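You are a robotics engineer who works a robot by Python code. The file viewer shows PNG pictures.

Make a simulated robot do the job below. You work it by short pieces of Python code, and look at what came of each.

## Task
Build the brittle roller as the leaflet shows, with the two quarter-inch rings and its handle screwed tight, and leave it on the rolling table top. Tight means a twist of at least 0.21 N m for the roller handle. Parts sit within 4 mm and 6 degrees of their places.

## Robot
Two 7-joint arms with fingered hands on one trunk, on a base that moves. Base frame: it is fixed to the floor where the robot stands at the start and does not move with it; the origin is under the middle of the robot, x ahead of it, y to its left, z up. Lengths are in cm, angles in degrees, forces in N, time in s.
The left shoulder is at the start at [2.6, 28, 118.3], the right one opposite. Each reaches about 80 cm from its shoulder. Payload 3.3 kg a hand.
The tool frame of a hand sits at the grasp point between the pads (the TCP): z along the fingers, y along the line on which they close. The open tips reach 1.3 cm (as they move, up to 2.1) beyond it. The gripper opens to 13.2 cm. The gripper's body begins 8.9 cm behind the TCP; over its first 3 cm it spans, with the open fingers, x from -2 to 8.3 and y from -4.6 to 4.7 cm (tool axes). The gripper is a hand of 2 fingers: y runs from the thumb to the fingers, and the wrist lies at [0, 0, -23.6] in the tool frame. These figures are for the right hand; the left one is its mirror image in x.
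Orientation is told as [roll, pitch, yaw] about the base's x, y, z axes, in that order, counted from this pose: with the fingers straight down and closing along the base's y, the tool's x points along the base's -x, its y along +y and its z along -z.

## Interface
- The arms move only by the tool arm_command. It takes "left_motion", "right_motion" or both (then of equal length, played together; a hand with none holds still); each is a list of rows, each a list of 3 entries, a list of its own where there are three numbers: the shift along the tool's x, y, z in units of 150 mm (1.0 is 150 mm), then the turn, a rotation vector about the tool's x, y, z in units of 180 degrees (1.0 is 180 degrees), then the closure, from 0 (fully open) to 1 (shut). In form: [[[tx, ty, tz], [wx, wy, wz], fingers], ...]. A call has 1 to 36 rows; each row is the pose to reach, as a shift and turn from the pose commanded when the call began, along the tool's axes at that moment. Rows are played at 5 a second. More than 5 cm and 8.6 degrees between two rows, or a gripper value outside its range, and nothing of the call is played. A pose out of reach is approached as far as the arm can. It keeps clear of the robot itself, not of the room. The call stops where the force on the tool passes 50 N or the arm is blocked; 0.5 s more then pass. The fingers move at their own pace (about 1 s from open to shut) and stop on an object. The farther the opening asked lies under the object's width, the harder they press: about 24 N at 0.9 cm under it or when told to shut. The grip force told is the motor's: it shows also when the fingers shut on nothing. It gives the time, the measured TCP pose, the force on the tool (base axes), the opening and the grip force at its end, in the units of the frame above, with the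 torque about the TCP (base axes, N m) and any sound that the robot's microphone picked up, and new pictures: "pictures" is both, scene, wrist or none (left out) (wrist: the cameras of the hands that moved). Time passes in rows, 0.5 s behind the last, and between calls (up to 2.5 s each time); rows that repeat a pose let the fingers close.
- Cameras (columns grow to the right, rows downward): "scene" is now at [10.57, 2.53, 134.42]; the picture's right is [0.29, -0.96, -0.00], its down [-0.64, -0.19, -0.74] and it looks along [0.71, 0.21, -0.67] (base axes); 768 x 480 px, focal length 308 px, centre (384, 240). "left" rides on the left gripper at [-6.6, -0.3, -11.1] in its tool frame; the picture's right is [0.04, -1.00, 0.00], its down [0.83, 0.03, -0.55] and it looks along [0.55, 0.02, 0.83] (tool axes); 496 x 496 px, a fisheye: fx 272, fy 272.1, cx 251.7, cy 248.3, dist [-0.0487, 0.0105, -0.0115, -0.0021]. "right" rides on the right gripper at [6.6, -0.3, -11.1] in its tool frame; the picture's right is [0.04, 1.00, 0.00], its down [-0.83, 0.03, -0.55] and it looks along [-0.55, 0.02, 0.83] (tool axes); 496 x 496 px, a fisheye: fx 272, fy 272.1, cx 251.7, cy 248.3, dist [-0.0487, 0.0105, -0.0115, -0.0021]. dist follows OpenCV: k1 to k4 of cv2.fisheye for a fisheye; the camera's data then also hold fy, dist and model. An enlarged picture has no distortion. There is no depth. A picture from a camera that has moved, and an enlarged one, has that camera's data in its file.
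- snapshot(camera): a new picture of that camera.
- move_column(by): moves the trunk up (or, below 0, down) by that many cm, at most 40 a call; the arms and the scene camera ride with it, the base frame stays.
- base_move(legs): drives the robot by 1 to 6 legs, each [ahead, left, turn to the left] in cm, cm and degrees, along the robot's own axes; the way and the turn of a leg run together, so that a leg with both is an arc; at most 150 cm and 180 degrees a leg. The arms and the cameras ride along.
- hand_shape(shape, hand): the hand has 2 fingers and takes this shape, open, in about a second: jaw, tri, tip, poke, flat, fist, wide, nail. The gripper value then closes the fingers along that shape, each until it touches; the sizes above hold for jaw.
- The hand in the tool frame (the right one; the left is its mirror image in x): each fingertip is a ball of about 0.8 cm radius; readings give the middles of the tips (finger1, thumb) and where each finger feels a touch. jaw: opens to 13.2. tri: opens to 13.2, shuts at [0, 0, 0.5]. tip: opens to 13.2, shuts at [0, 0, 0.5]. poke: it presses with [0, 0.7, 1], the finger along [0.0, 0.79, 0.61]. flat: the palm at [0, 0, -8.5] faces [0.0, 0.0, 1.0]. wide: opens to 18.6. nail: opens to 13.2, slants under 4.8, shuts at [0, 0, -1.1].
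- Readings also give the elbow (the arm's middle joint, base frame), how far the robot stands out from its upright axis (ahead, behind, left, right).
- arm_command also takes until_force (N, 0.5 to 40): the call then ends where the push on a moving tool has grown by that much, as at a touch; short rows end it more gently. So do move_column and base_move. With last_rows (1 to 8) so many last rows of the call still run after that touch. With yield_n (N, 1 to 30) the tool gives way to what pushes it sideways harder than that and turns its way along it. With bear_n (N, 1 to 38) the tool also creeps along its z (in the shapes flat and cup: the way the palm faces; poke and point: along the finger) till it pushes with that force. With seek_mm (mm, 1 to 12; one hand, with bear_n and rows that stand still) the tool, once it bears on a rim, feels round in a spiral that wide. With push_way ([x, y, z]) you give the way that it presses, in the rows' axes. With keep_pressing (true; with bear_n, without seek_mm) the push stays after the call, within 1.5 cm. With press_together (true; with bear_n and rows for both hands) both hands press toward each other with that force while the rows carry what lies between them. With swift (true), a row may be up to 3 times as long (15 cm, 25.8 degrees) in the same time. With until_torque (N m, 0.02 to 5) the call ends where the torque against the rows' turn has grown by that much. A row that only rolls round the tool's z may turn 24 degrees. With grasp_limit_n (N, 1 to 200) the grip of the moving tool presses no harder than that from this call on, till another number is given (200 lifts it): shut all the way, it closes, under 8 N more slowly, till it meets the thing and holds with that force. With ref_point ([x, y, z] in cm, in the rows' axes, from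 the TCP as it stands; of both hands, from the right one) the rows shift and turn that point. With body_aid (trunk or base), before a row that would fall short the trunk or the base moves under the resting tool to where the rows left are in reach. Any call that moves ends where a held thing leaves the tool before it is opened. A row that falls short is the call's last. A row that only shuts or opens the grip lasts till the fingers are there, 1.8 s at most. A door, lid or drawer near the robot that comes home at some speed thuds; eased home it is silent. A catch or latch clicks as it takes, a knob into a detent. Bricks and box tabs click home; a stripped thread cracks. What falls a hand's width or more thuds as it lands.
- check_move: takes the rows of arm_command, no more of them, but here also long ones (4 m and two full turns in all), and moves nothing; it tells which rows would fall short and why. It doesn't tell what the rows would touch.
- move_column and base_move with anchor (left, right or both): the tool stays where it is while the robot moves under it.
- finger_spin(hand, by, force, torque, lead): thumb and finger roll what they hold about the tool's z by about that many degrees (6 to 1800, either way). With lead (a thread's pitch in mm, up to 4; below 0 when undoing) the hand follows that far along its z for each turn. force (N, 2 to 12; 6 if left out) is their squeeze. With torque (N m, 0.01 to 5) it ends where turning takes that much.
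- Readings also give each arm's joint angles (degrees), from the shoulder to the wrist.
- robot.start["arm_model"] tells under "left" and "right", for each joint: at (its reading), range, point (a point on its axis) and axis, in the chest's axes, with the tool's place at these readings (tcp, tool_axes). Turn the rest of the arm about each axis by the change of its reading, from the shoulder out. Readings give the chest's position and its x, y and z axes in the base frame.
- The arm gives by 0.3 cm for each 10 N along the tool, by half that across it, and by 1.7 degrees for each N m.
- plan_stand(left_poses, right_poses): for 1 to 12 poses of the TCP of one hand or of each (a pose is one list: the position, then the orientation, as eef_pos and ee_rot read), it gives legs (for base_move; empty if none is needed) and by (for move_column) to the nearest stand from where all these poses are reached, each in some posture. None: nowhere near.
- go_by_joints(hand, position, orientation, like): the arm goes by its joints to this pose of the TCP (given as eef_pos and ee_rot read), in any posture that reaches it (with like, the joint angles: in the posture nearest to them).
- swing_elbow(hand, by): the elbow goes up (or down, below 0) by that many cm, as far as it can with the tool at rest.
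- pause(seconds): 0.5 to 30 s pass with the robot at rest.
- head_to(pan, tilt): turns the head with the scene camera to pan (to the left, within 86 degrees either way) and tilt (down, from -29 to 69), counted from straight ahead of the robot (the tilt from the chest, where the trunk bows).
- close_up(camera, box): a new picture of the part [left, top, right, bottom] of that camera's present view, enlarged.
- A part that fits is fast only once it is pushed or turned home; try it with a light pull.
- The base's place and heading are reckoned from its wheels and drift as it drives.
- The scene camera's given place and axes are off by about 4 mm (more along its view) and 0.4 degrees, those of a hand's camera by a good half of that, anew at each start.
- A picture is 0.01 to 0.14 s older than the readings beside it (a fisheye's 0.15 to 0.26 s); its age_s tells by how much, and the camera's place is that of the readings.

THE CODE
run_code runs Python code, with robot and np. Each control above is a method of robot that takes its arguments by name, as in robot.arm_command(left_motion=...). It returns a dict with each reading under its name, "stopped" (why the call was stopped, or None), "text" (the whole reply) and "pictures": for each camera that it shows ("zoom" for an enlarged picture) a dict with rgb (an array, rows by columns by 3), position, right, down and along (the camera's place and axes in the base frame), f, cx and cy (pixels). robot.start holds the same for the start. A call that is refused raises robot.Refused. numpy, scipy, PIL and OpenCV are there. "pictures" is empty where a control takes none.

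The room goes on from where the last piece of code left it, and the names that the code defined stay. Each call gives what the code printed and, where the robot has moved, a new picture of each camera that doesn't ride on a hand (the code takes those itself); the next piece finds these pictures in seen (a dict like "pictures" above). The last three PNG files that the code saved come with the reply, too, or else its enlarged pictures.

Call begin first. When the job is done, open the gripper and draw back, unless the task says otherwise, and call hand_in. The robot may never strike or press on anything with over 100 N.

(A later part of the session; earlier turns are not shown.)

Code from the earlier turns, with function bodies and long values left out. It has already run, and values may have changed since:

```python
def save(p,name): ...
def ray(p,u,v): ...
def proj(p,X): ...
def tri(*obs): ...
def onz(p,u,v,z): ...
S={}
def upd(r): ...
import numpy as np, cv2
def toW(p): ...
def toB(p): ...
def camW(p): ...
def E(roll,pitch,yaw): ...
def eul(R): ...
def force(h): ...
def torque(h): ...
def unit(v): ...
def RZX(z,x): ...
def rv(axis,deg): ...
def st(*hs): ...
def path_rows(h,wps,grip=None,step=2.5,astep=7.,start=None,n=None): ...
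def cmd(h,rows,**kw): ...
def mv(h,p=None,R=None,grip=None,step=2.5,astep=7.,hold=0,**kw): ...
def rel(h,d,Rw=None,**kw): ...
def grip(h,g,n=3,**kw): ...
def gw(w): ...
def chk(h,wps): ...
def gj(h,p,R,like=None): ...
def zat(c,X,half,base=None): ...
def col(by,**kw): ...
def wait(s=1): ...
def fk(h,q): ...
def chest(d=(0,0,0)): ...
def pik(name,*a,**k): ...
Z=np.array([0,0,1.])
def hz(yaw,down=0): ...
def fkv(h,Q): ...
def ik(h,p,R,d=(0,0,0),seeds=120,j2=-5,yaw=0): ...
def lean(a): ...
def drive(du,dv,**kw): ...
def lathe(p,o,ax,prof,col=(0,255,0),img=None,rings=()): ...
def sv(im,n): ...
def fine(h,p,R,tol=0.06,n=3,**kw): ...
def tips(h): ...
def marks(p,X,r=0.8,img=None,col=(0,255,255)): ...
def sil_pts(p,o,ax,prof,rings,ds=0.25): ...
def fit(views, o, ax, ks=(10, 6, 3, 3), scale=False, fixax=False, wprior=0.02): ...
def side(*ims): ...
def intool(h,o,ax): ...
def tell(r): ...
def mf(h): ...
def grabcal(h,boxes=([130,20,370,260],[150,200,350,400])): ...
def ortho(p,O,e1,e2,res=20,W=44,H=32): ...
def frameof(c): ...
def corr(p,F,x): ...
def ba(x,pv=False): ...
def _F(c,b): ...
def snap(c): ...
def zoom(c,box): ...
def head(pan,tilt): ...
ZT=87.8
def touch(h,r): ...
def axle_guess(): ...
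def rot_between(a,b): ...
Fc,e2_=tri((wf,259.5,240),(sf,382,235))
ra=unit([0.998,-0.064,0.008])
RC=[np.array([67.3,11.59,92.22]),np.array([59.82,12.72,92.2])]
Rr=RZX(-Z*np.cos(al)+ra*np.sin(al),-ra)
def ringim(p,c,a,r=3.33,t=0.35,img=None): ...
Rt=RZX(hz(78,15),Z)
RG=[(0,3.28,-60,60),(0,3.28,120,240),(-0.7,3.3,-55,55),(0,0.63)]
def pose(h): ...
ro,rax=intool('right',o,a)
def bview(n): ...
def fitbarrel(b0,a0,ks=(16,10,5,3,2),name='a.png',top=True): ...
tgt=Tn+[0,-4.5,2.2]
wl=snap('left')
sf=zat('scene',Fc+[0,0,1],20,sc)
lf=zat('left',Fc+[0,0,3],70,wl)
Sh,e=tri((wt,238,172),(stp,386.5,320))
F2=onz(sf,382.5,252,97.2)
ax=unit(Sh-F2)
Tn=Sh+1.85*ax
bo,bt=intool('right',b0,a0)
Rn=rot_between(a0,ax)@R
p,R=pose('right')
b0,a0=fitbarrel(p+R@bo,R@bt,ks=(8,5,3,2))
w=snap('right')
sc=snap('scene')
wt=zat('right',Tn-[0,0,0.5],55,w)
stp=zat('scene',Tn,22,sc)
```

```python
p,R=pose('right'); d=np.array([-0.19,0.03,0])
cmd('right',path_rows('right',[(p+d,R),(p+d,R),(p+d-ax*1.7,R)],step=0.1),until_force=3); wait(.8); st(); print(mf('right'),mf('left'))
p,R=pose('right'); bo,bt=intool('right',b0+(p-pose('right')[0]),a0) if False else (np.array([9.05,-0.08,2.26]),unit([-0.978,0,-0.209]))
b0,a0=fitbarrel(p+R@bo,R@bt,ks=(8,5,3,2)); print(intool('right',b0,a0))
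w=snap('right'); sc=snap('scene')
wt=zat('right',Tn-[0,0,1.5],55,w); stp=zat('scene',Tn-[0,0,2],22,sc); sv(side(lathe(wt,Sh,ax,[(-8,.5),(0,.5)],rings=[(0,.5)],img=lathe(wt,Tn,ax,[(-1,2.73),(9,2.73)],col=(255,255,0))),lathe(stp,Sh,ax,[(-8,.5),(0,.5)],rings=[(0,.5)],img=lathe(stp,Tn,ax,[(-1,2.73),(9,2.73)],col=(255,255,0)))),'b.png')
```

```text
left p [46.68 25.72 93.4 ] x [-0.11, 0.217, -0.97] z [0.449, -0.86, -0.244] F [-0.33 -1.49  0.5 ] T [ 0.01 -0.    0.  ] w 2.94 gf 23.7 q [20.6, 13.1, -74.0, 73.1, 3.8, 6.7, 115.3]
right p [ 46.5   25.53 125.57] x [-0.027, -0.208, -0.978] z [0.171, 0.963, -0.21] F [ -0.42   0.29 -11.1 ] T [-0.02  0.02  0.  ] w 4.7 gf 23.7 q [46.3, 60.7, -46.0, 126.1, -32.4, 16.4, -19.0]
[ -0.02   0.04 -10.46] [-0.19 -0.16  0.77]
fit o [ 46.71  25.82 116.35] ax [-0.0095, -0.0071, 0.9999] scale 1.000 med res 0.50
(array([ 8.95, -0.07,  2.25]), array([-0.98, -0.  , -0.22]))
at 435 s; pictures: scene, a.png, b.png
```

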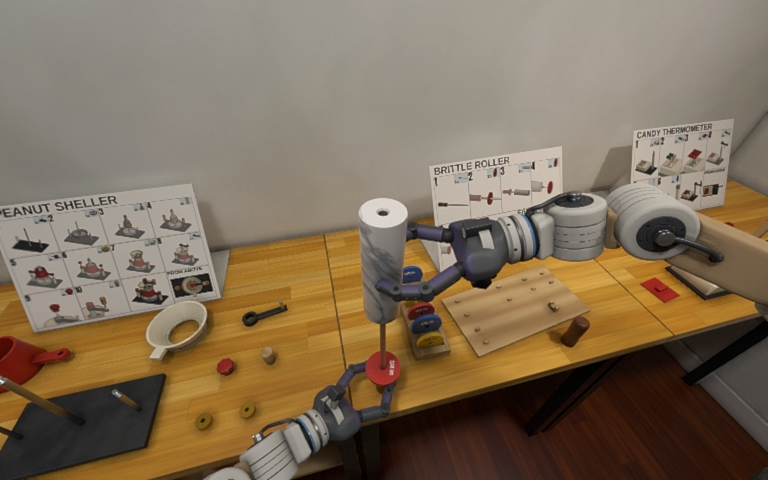

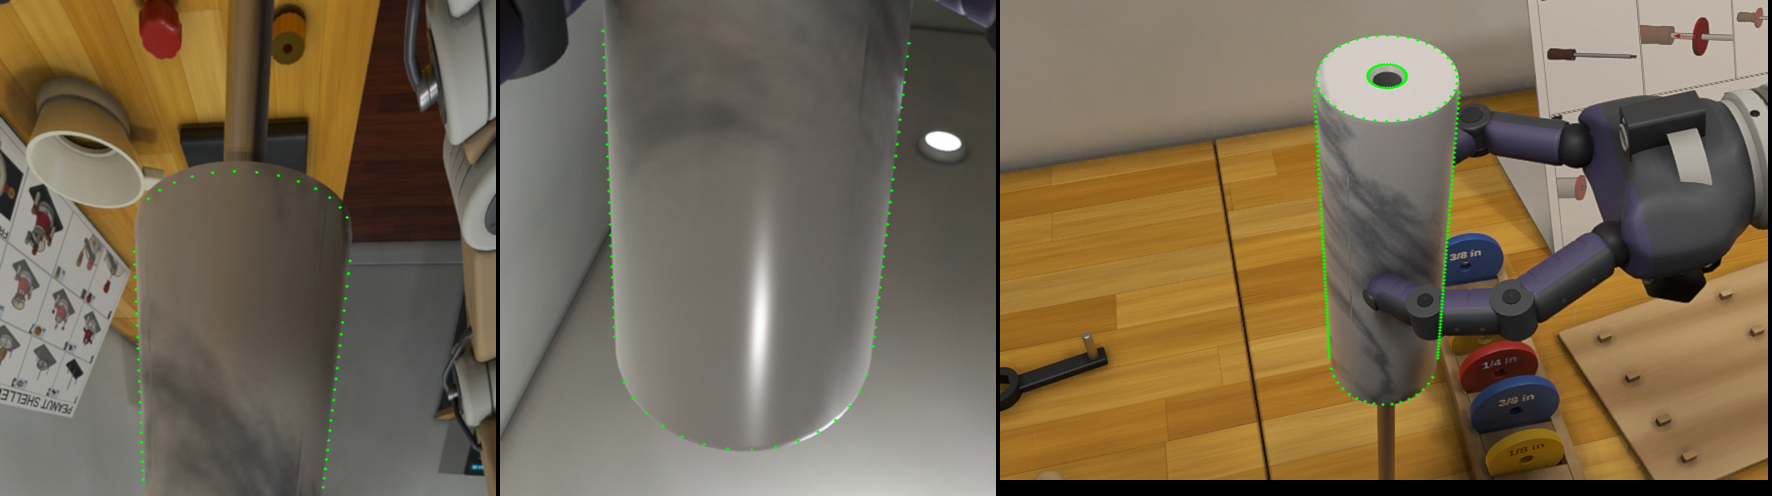

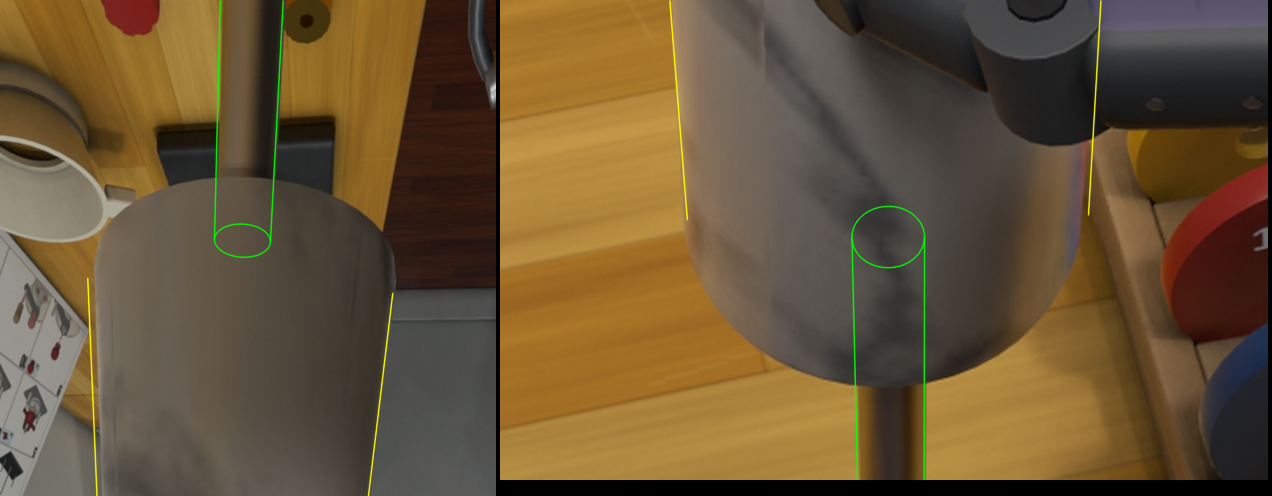

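```python
for dist,stp_ in [(2.0,0.1),(5,0.25),(6,0.3),(5,0.3)]:
    p,R=pose('right'); mv('right',p-ax*dist,R,step=stp_,until_force=3); stopped=S['stopped']
    r=wait(.8); p,R=pose('right'); print(p,mf('right'),torque('right'),mf('left'),torque('left'),S['right_grasp_force'],S['left_grasp_force'])
    if stopped: break
st()
sc=head(-15,52); s1=zat('scene',[46.8,25.7,105],75,sc); sv(side(s1['rgb'],snap('left')['rgb'],snap('right')['rgb']),'a.png')
```

```text
[ 46.52  25.46 123.61] [  0.35   0.18 -10.57] [-0.06 -0.02 -0.07] [ 0.13 -0.28  0.45] [ 0.01 -0.02  0.01] 24.3 24.1
[ 46.5   25.41 118.46] [  0.34  -0.06 -10.5 ] [-0.04  0.03  0.  ] [-0.24 -0.5   0.37] [-0.   -0.03  0.01] 24.2 24.5
[ 46.54  25.45 112.32] [  0.17   0.29 -10.48] [-0.05  0.   -0.02] [ 0.29 -0.55  0.24] [ 0.01 -0.02  0.  ] 24.1 24.1
[ 46.63  25.34 107.53] [ -0.14   0.12 -10.48] [-0.05  0.02  0.03] [-0.03 -0.63  0.35] [-0.01  0.01 -0.02] 24.1 23.9
left p [46.68 25.71 93.4 ] x [-0.11, 0.218, -0.97] z [0.449, -0.86, -0.244] F [ 0.01 -0.22  0.5 ] T [-0.01  0.01 -0.02] w 2.91 gf 23.9 q [20.6, 13.0, -74.0, 73.0, 3.8, 6.7, 115.3]
right p [ 46.63  25.34 107.53] x [-0.026, -0.208, -0.978] z [0.171, 0.963, -0.209] F [ -0.39   0.61 -10.7 ] T [-0.05  0.02  0.03] w 4.7 gf 24.1 q [29.8, 51.8, -57.8, 103.2, -25.3, 24.2, -50.6]
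at 457 s; pictures: scene, a.png
```

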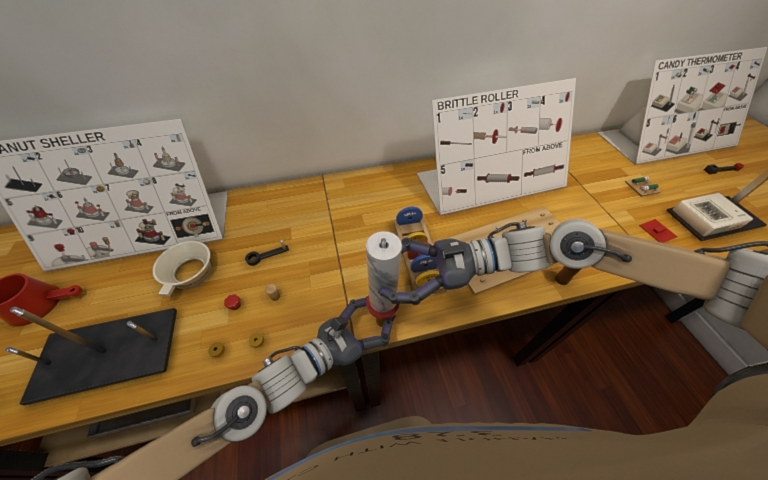

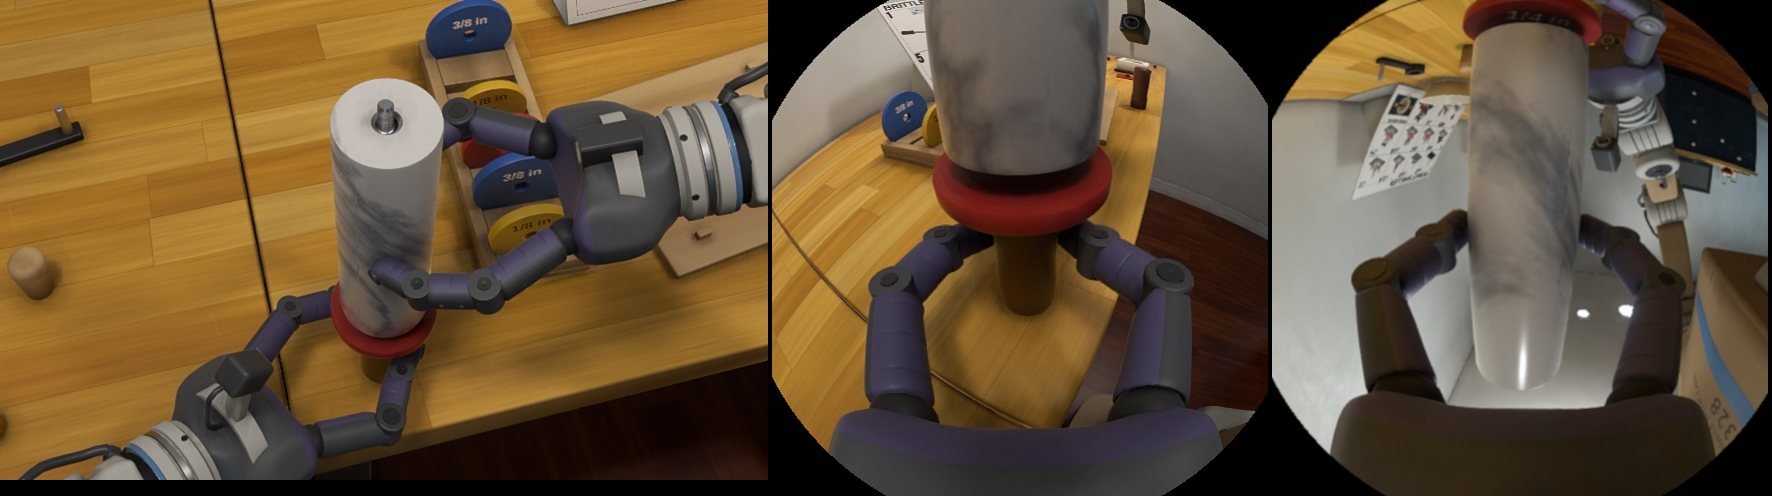

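```python
p,R=pose('right'); mv('right',p-ax*1.8,R,step=0.06,until_force=8); r=wait(1); st(); print(mf('right'),mf('left'),touch('right',r),touch('left',r))
s1=zat('scene',[46.8,25.7,105],75); sv(side(s1['rgb'],snap('left')['rgb']),'a.png')
```

```text
STOPPED: stopped in row 21 (right hand): the force on the tool changed by as much as was asked; the commanded pose now 
left p [46.68 25.7  93.4 ] x [-0.11, 0.218, -0.97] z [0.449, -0.86, -0.244] F [ 0.01 -1.21 -1.1 ] T [ 0.01  0.01 -0.04] w 2.91 gf 24.0 q [20.6, 13.0, -74.0, 72.9, 3.8, 6.7, 115.3]
right p [ 46.58  25.36 106.61] x [-0.028, -0.208, -0.978] z [0.171, 0.963, -0.21] F [-0.06  1.34 -4.7 ] T [ 0.    0.   -0.02] w 4.7 gf 23.8 q [29.4, 51.1, -58.4, 101.4, -25.1, 25.2, -51.9]
[-0.21  0.56 -5.26] [ 0.2  -0.98  0.11] [[0.06, 2.68, 0.5], [0.0, -2.64, 0.52]] [[0.0, 1.48, 0.37], [0.03, -1.58, 0.21]]
at 462 s; pictures: scene, a.png
```

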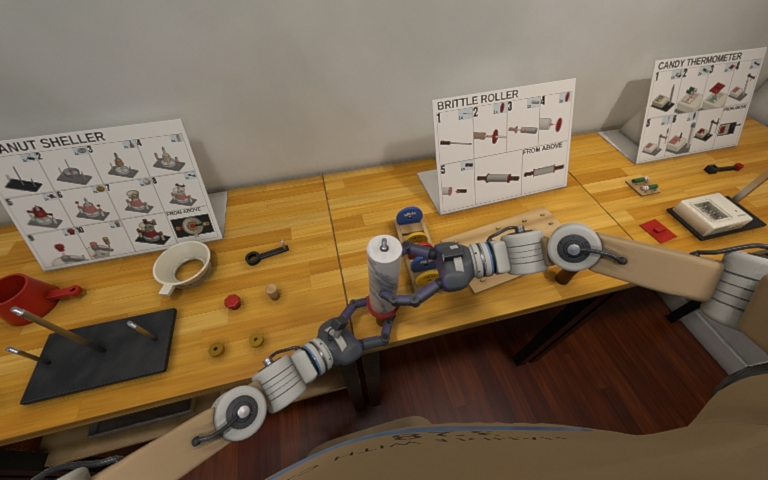

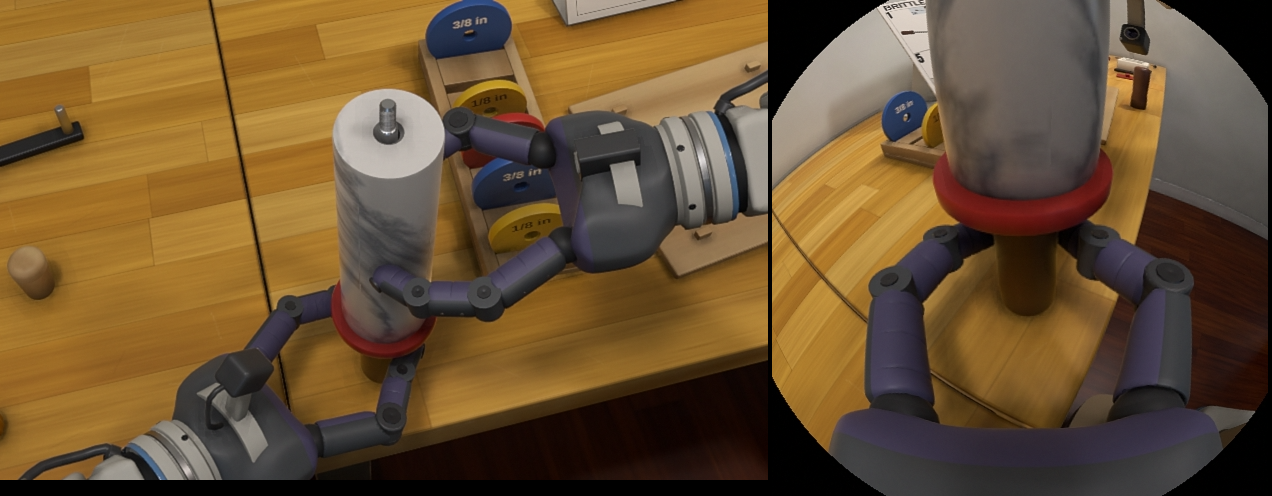

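```python
rel('right',[0,0.03,-0.08],step=0.04); wait(.6); print(mf('right'),mf('left'))
cmd('right',[[[0,0,0],[0,0,0],gw(w)] for w in (3.8,4.2,4.6,5,5.4,5.8,6.2,6.2)]); r=wait(2); st(); print(mf('right'),mf('left'),touch('right',r),touch('left',r))
b0,a0=fitbarrel(np.array([46.85,25.6,97.2]),Z,ks=(10,5,3,2))
r=wait(4); b0,a0=fitbarrel(b0,a0,ks=(5,3,2))
```

```text
[-0.2   0.49 -5.72] [ 0.27 -0.87 -0.13]
left p [46.67 25.73 93.4 ] x [-0.11, 0.217, -0.97] z [0.449, -0.86, -0.244] F [-0.04 -0.09 -0.3 ] T [-0.01  0.    0.03] w 2.91 gf 24.3 q [20.6, 13.0, -74.0, 72.9, 3.7, 6.7, 115.3]
right p [ 46.66  25.13 106.74] x [-0.026, -0.207, -0.978] z [0.171, 0.963, -0.208] F [-0.17 -0.14  0.2 ] T [-0.03  0.   -0.01] w 6.14 gf 0.0 q [29.4, 51.1, -58.4, 101.1, -25.1, 25.5, -52.1]
[-0.05 -0.07 -0.11] [0.26 0.08 0.16] None [[-0.02, 1.45, 0.33], [0.08, -1.56, 0.22]]
fit o [46.81 25.6  97.37] ax [-0.0027, 0.0012, 1.0] scale 1.000 med res 0.44
fit o [46.8  25.6  97.39] ax [-0.0024, 0.0009, 1.0] scale 1.000 med res 0.48
at 473 s; pictures: scene, a.png
```

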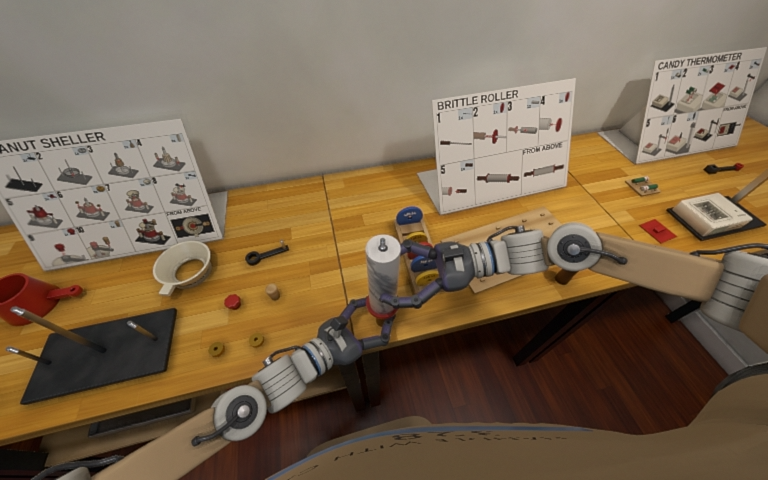

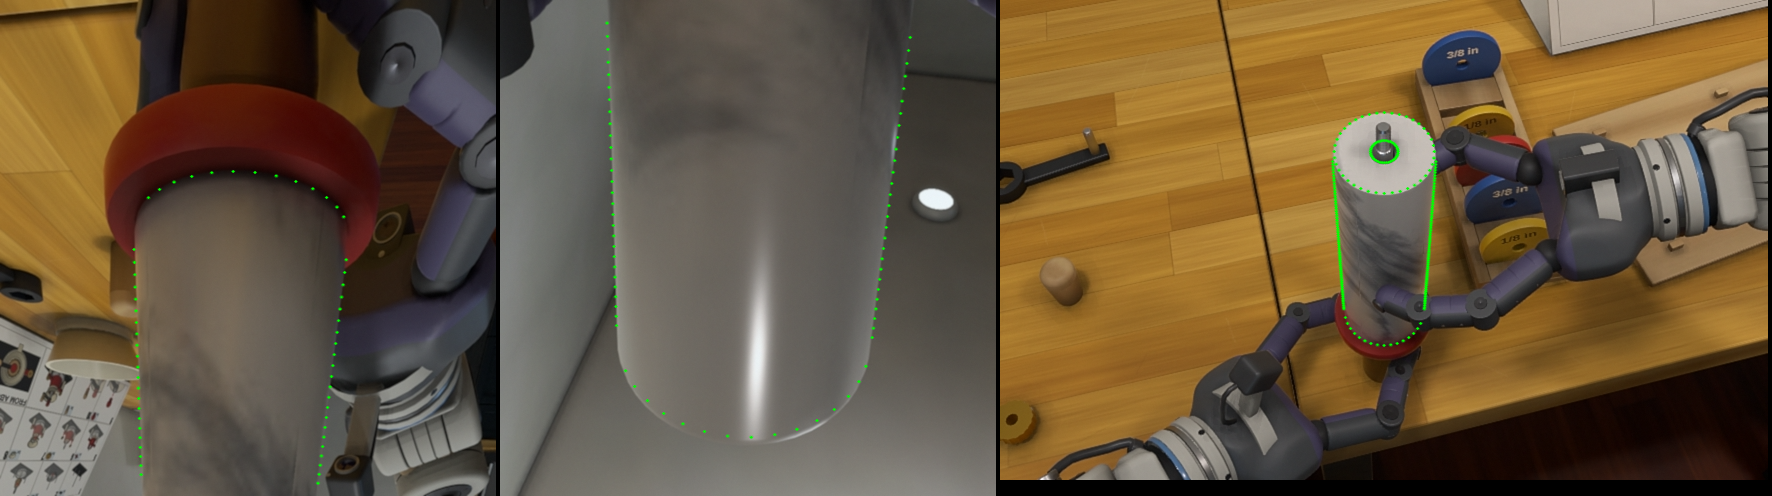

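```python
grip('right',gw(8.4),n=3)
p,R=pose('right'); mv('right',p-10*hz(80)+[0,0,3],R,step=1,until_force=3)
gr=RC[1]-0.4*Rr[:,2]
wps=[([52,10,108],RZX(hz(50,50),[-0.6,-0.3,-1])),(gr-8*Rr[:,2],Rr)]
r=chk('right',wps)
if 'every row' in r['text']:
    cmd('right',path_rows('right',wps,astep=6),until_force=5)
    mv('right',gr-2.5*Rr[:,2],Rr,step=1,until_force=3); fine('right',gr-2.5*Rr[:,2],Rr,tol=0.1); wait(.5); st(); print(gr-2.5*Rr[:,2])
    w=snap('right'); w1=zat('right',RC[1],115,w); s1=zat('scene',RC[1],30)
    sv(side(marks(w1,tips('right'),img=ringim(w1,RC[1],ra)),marks(s1,tips('right'),img=ringim(s1,RC[1],ra))),'a.png')
```

```text
every row is in reach
right fingertips at the last pose, as now bent (base frame): [[55.9, 30.4, 99.8], [59.3, 21.1, 99.8]]
left p [46.67 25.76 93.4 ] x [-0.11, 0.217, -0.97] z [0.449, -0.86, -0.244] F [-0.61 -0.39 -0.3 ] T [ 0.    0.01 -0.03] w 2.94 gf 24.3 q [20.5, 12.8, -74.1, 72.4, 3.9, 7.1, 115.2]
right p [59.13 12.63 95.01] x [-0.964, 0.059, -0.261] z [0.26, -0.021, -0.965] F [ 0.06 -0.36 -0.2 ] T [ 0.01 -0.01  0.01] w 8.14 gf 0.1 q [73.9, 24.1, -94.5, 75.7, -65.9, -23.8, 51.7]
[59.07 12.77 95.  ]
at 492 s; pictures: scene, a.png
```

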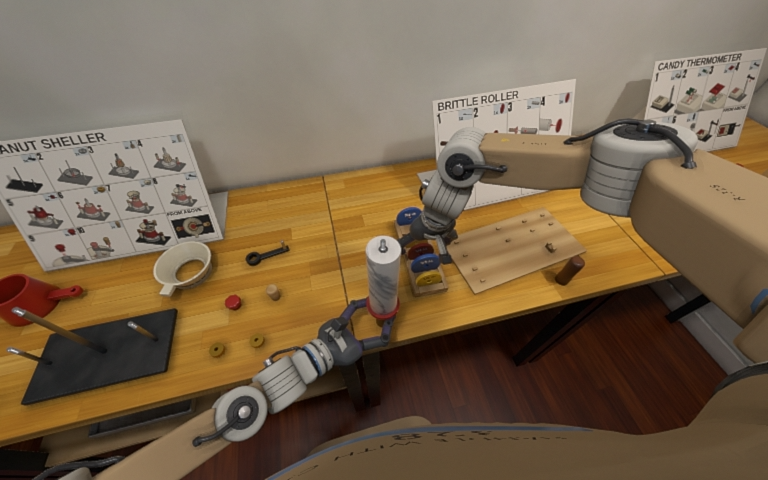

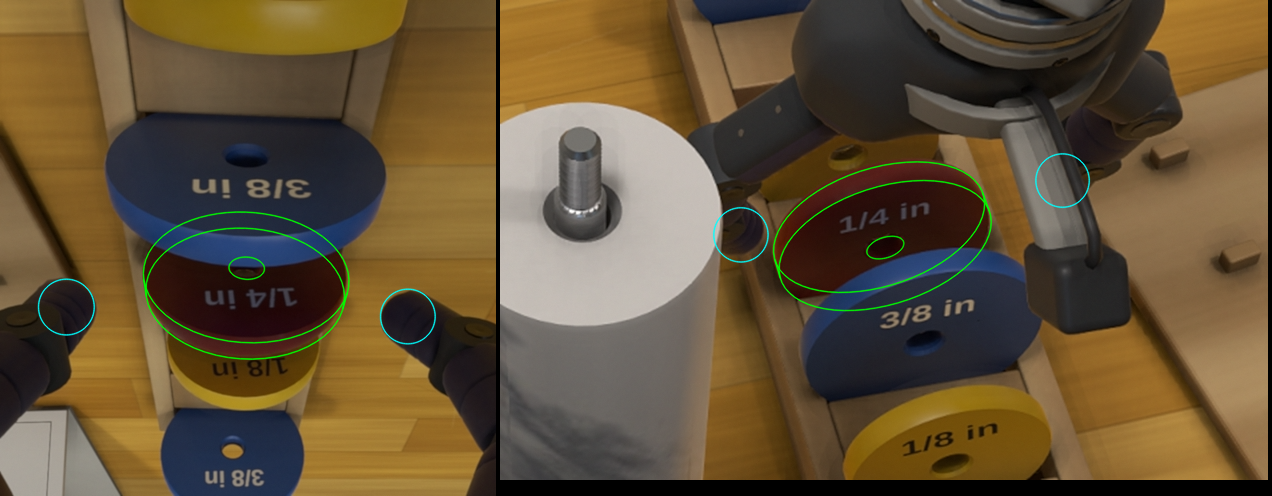

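```python
gr=gr+[-0.08,0,0]
mv('right',gr,Rr,step=0.5,until_force=2.5); fine('right',gr,Rr,tol=0.08,n=3); st('right'); print(gr)
if not S['stopped']:
    r=cmd('right',[[[0,0,0],[0,0,0],gw(w)] for w in (7.8,7.2,6.7,6.2,5.6,5.2,5.2,5.2)],grasp_limit_n=14); st('right'); print(touch('right',r),S['right_fingertips'],mf('right'))
    rel('right',[0,0,3],step=0.5,until_force=4); r=wait(.6); st('right'); print(touch('right',r),S['right_fingertips'],mf('right'))
    w=snap('right'); w1=zat('right',pose('right')[0],115,w)
    sv(w1['rgb'],'a.png')
```

```text
right p [59.68 12.72 92.58] x [-0.964, 0.062, -0.257] z [0.257, -0.019, -0.966] F [-0.31  0.79 -0.5 ] T [ 0.02  0.01 -0.02] w 8.14 gf 0.1 q [71.3, 22.1, -95.7, 69.8, -61.6, -23.3, 47.5]
[59.64 12.73 92.59]
right p [59.67 12.72 92.56] x [-0.964, 0.062, -0.257] z [0.257, -0.019, -0.966] F [ 0.71  0.12 -0.5 ] T [-0.01  0.   -0.06] w 5.97 gf 14.2 q [71.3, 22.1, -95.7, 69.8, -61.6, -23.3, 47.5]
[[0.01, 3.23, 0.53], [-0.02, -3.27, 0.35]] [[-0.06, 3.75, 0.5], [-0.01, -3.87, 0.44]] [ 0.04  0.02 -0.08]
right p [59.54 12.6  95.62] x [-0.964, 0.062, -0.257] z [0.256, -0.016, -0.966] F [ 0.25  0.33 -1.2 ] T [-0.02 -0.   -0.01] w 5.97 gf 14.0 q [74.2, 23.8, -93.5, 74.7, -66.9, -23.4, 51.0]
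[[0.04, 3.14, 0.5], [0.02, -3.34, 0.42]] [[-0.06, 3.75, 0.5], [-0.01, -3.87, 0.44]] [ 0.33 -0.05 -0.02]
at 500 s; pictures: scene, a.png
```

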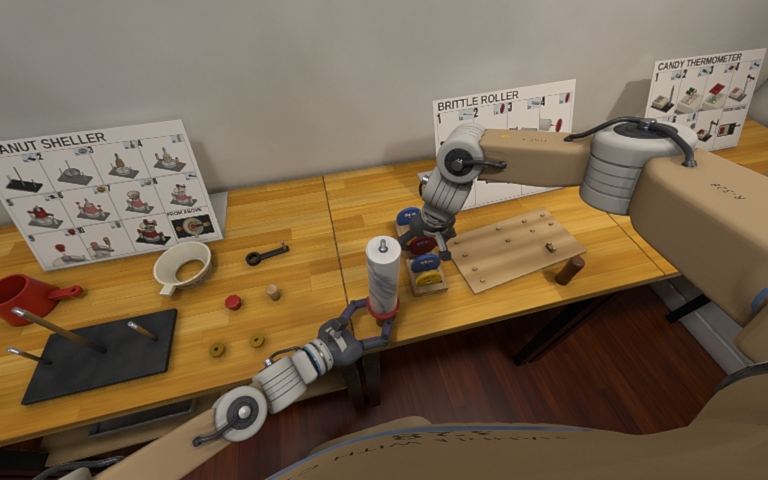

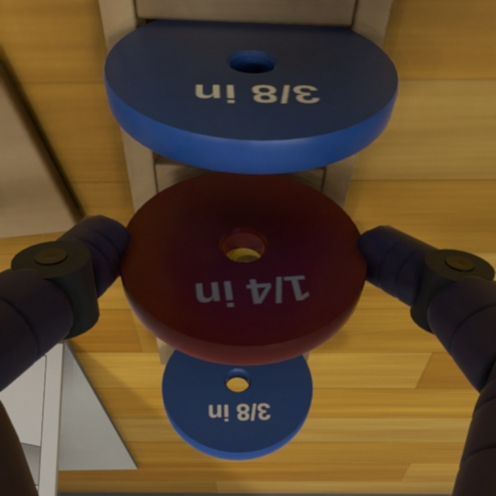

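```python
rel('right',[0,0,6],step=1,until_force=4)
wps=[([57,7,108],Rr),([52,7,114],RZX(hz(60,55),[0,1,0.5])),([45.5,17,120.5],Rt)]
r=chk('right',wps)
if 'every row' in r['text']:
    cmd('right',path_rows('right',wps,astep=6.5),until_force=6); r=wait(.8); st(); print(touch('right',r))
    p,R=pose('right'); c0=p+R@ro
    w=snap('right'); sc=snap('scene'); w1=zat('right',c0,95,w); s1=zat('scene',c0,36,sc)
    o,a,ims=fit([(w1,[],RG),(s1,[],RG)],c0,Z,ks=(12,8,4,3)); print(intool('right',o,a))
    sv(side(*ims),'a.png')
    wt=zat('right',Tn,42,w); stp=zat('scene',Tn,20,sc); sv(side(marks(wt,Tn,0.31),marks(stp,Tn,0.31)),'b.png')
```

```text
every row is in reach
right fingertips at the last pose, as now bent (base frame): [[48.2, 25.9, 120.3], [40.7, 24.3, 120.3]]
left p [46.66 25.73 93.4 ] x [-0.11, 0.218, -0.97] z [0.449, -0.86, -0.244] F [-0.37 -0.6   0.1 ] T [ 0.    0.01 -0.02] w 2.86 gf 24.3 q [20.7, 12.8, -74.1, 72.2, 3.9, 7.2, 115.4]
right p [ 45.45  17.09 120.28] x [0.055, 0.252, 0.966] z [0.207, 0.944, -0.258] F [ 0.2  -0.53 -1.  ] T [ 0.01 -0.02  0.  ] w 5.96 gf 13.7 q [65.9, 79.4, -85.9, 122.1, -12.1, 29.8, 153.6]
[[-0.03, 3.09, 0.42], [0.06, -3.27, 0.41]]
fit o [ 45.4   17.39 120.54] ax [0.0005, -0.0052, 1.0] scale 1.000 med res 0.61
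(array([ 0.33, -0.11,  0.2 ]), array([ 0.96,  0.  , -0.26]))
at 517 s; pictures: scene, a.png, b.png
```

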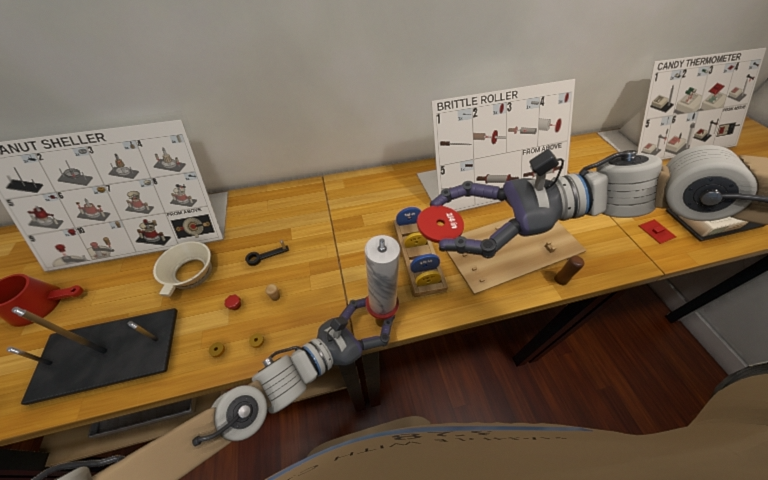

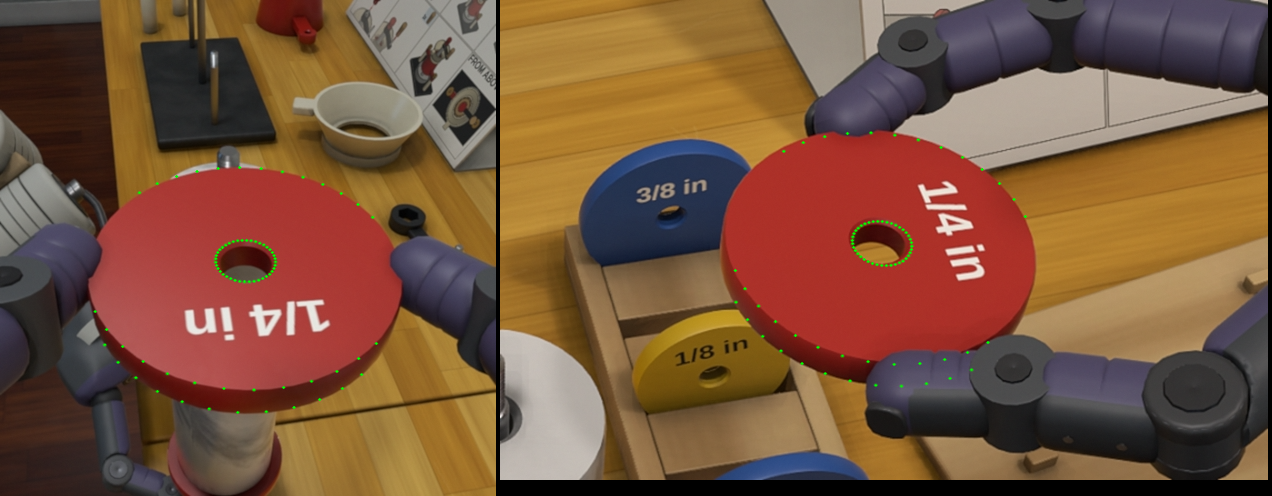

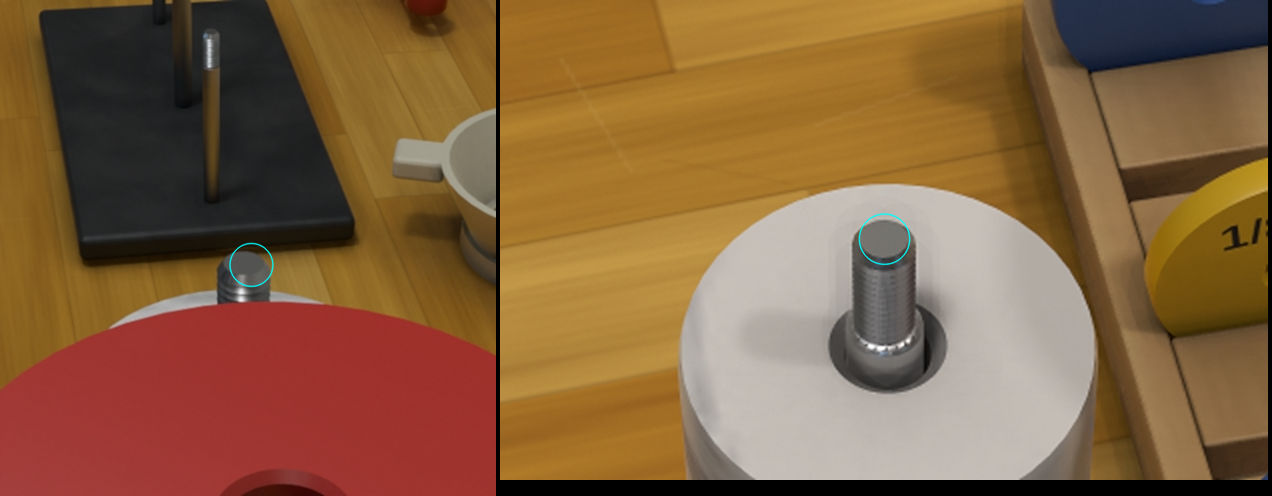

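```python
Tn,e=tri((wt,245,263),(stp,384,241)); print(Tn,e)
ro,rax=intool('right',o,a)
mv('right',Tn+[0,0,1.5]-Rt@ro,Rt,step=0.7,until_force=2,hold=1); wait(.6); st('right')
p,R=pose('right'); c0=p+R@ro; print(c0)
w=snap('right'); sc=snap('scene'); w1=zat('right',c0,42,w); s1=zat('scene',c0,20,sc)
o,a,ims=fit([(w1,[],[(0,0.665)]),(s1,[],[(0,0.665),(0,3.28,120,240)])],c0,Z,ks=(16,8,4,3),fixax=True)
sv(side(*ims),'a.png')
```

```text
[ 46.69  25.75 117.6 ] [0.02 0.02]
right p [ 46.83  25.36 118.97] x [0.053, 0.251, 0.967] z [0.198, 0.946, -0.256] F [ 0.52  0.43 -0.3 ] T [-0.01  0.01 -0.01] w 5.96 gf 14.1 q [67.9, 64.5, -89.3, 122.7, -10.2, 15.0, 155.9]
[ 46.79  25.66 119.23]
fit o [ 46.8   25.7  119.19] ax [0.0, 0.0, 1.0] scale 1.000 med res 0.85
at 521 s; pictures: scene, a.png
```

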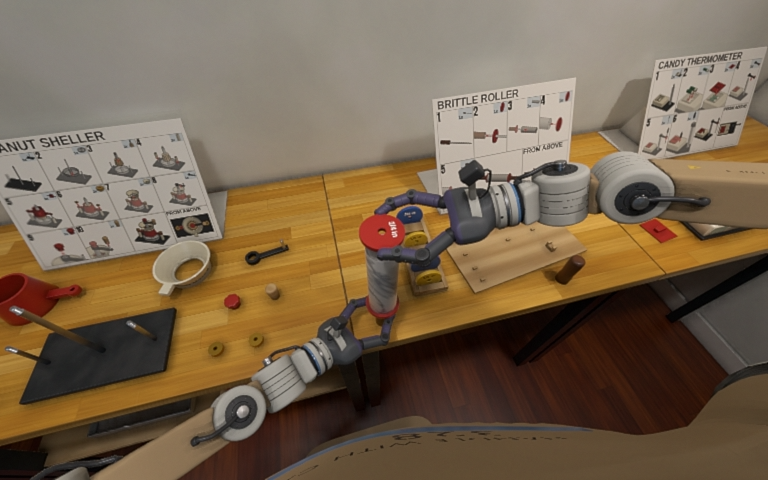

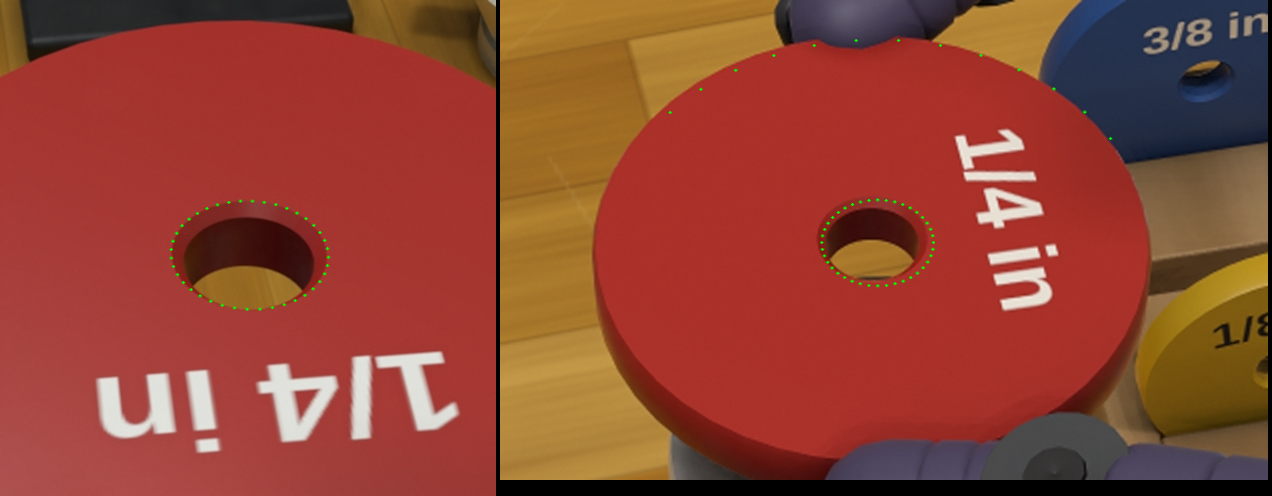

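```python
H,e=tri((w1,249,255),(s1,372,240)); print(H,e)
d=Tn-H; d[2]=0; print(d)
p,R=pose('right')
cmd('right',path_rows('right',[(p+d,R),(p+d-Z*2.3,R)],step=0.15),until_force=2); wait(.6); st('right'); print(mf('right'),mf('left'))
p,R=pose('right'); c0=p+R@ro
w=snap('right'); sc=snap('scene'); w1=zat('right',c0,42,w); s1=zat('scene',c0,20,sc)
sv(side(w1['rgb'],s1['rgb']),'a.png'); print(c0,Tn)
```

```text
[ 46.84  25.74 119.17] [0.04 0.04]
[-0.14  0.01  0.  ]
right p [ 46.79  25.44 116.88] x [0.055, 0.251, 0.967] z [0.197, 0.946, -0.256] F [-0.36 -0.06 -0.4 ] T [ 0.01 -0.   -0.01] w 5.92 gf 14.2 q [64.7, 63.4, -90.3, 120.6, -8.5, 15.4, 152.3]
[ 0.13  0.19 -0.7 ] [-0.1   0.04  0.  ]
[ 46.75  25.74 117.14] [ 46.69  25.75 117.6 ]
at 526 s; pictures: scene, a.png
```

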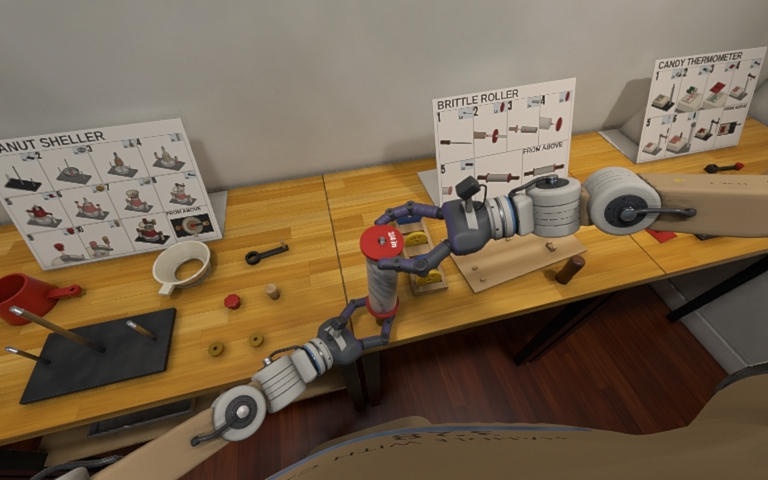

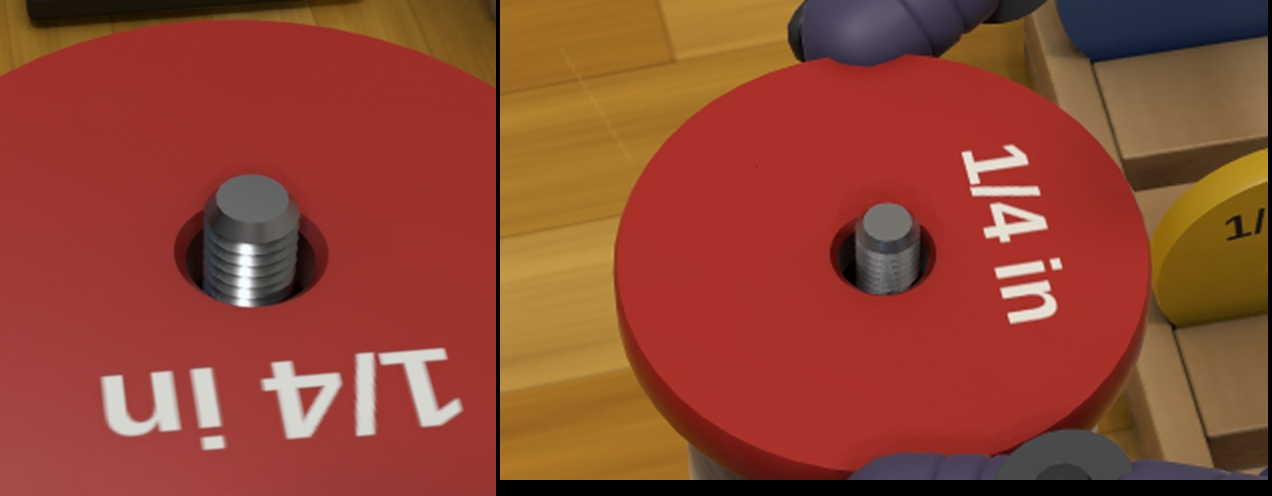

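```python
p,R=pose('right')
cmd('right',path_rows('right',[(p+[0,-0.02,-1.8],R)],step=0.08),until_force=2.5); wait(.6); st('right'); print(mf('right'),mf('left'))
p,R=pose('right'); c0=p+R@ro
w=snap('right'); sc=snap('scene'); w1=zat('right',c0,42,w); s1=zat('scene',c0,20,sc)
sv(side(w1['rgb'],s1['rgb']),'a.png'); print(c0,Tn)
```

```text
STOPPED: stopped in row 14 (right hand): the force on the tool changed by as much as was asked; the commanded pose now 
right p [ 46.71  25.37 116.02] x [0.052, 0.251, 0.967] z [0.199, 0.946, -0.256] F [0.71 0.12 1.3 ] T [-0.01 -0.06  0.03] w 5.92 gf 14.0 q [63.4, 63.0, -90.6, 119.9, -7.8, 15.6, 151.0]
[0.34 0.03 1.86] [-0.2   0.17 -0.03]
[ 46.67  25.67 116.29] [ 46.69  25.75 117.6 ]
at 530 s; pictures: scene, a.png
```

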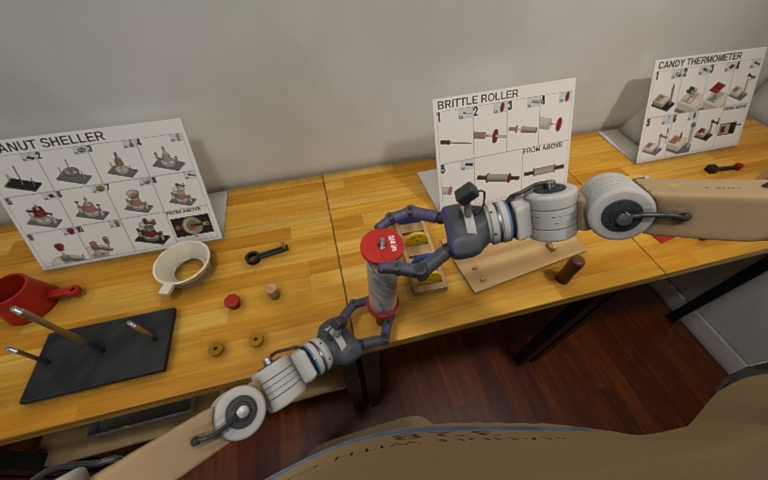

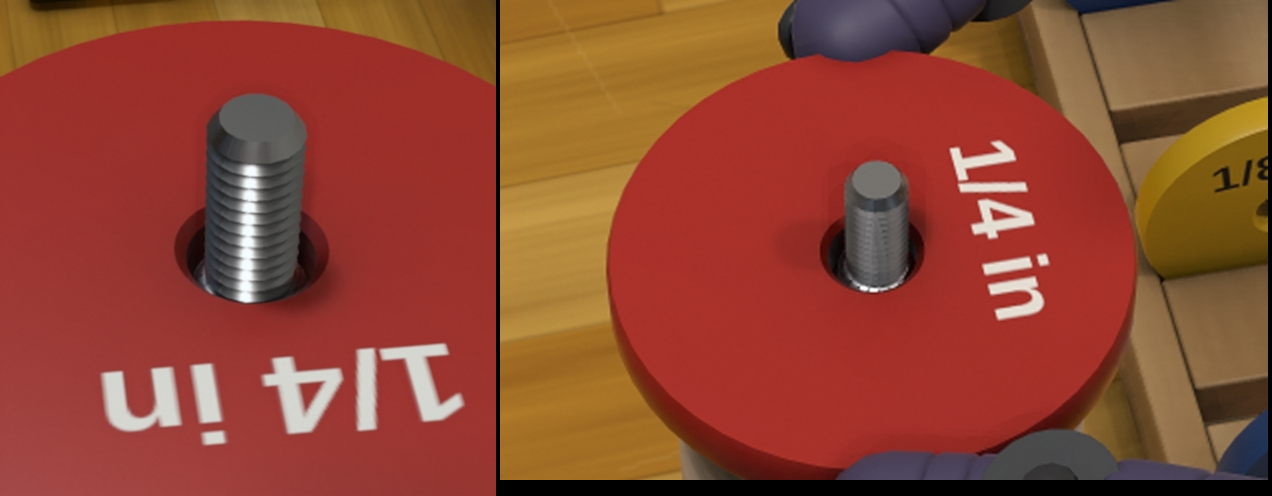

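```python
cmd('right',[[[0,0,0],[0,0,0],gw(w)] for w in (5.8,6.3,6.8,7.5,8.5,9)],grasp_limit_n=200)
p,R=pose('right'); cmd('right',path_rows('right',[(p-9*hz(78)+[0,0,1],R),(p-10*hz(78)+[0,0,-6.5],RZX(hz(78,0),Z))],step=1.2),until_force=4); wait(.6); st()
w=snap('right'); w1=zat('right',[46.7,25.75,116],55,w); w2=zat('right',[46.8,25.6,97],55,w)
sv(side(w1['rgb'],w2['rgb']),'a.png')
```

```text
left p [46.67 25.74 93.4 ] x [-0.11, 0.218, -0.97] z [0.449, -0.86, -0.244] F [-0.01 -0.76 -0.2 ] T [-0.02  0.03  0.01] w 2.85 gf 23.9 q [20.7, 13.0, -74.1, 72.8, 3.8, 6.8, 115.4]
right p [ 44.37  15.55 109.41] x [0.003, 0.002, 1.0] z [0.204, 0.979, -0.002] F [ 0.11 -0.49  0.4 ] T [-0.01  0.02  0.01] w 8.87 gf 0.0 q [42.8, 65.9, -94.0, 96.4, 17.3, 50.5, 143.4]
at 540 s; pictures: scene, a.png
```

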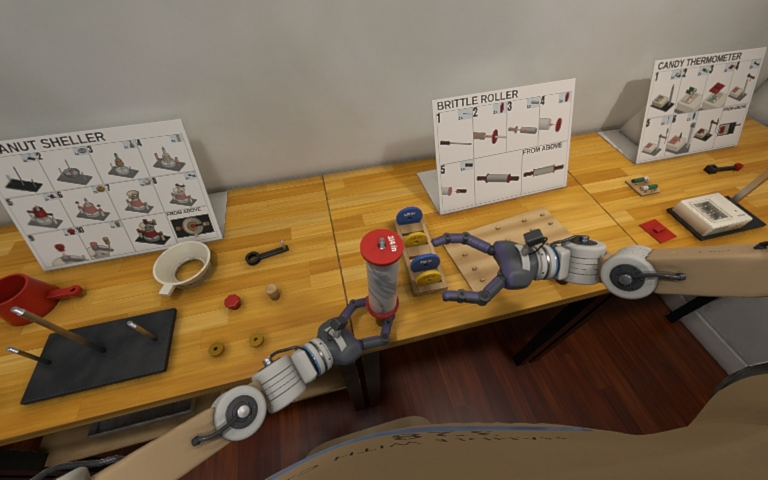

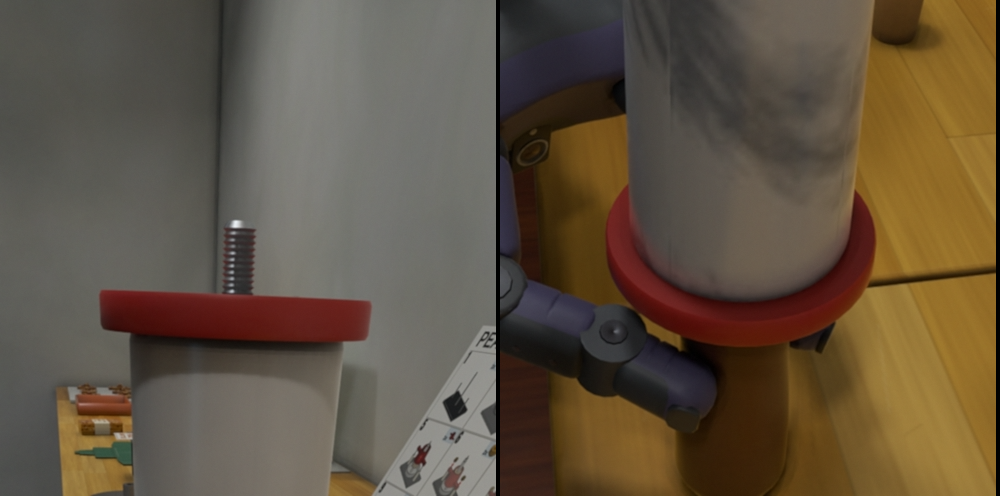

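```python
Rd=RZX(-Z,[0,-1,0]); HB=np.array([46.14,-19.63,ZT])
pik('h','right',HB+[0,0,7],Rd)
p,R=pose('right')
wps=[([47,2,112],RZX(hz(75,35),Z)),([48,-8,109],RZX(hz(60,65),[-1,0.3,0])),(HB+[0,0,15],Rd)]
r=chk('right',wps)
if 'every row' in r['text']:
    cmd('right',path_rows('right',wps[:2],astep=6.5,grip=gw(7)),until_force=6); mv('right',*wps[2],until_force=6); wait(.6); st()
    w=snap('right'); sc=head(-40,50); w1=zat('right',HB+[0,0,4.5],50,w); s1=zat('scene',HB+[0,0,4.5],24,sc)
    HV=[(0.2,1.6),(1.75,1.6),(3.0,1.47),(6.6,1.6),(7.8,1.56)]
    o,a,ims=fit([(w1,HV,[(0,1.6,-80,80)]),(s1,HV,[(0,1.6,-80,80)])],HB,Z,ks=(16,10,5,3,2),fixax=True)
    sv(side(*ims),'a.png')
```

```text
h 
    m 21 [  79.   63. -107.   69.  -63.    4.  -82.] elbow [ 28. -18. 134.]
    m 19 [ 86.  14. 120.  69.  61.   6.   5.] elbow [ 40.  -3. 135.]
    m 9 [  22.   16.   37.   79.   -5. -106.  145.] elbow [ 25.  -3. 114.]
right hand would fall short: row 11 (row 11: joint 3 at its end (1 is at the shoulder); short by 2.6 cm and 318.0 degrees; another posture of the arm reaches the last pose; with body_aid the robot looks for a place from which the rows are in reach)
right fingertips at the last pose, as now bent (base frame): [[55.3, -10.6, 102.2], [65.0, -6.4, 102.4]]
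at 540 s; pictures: scene
```

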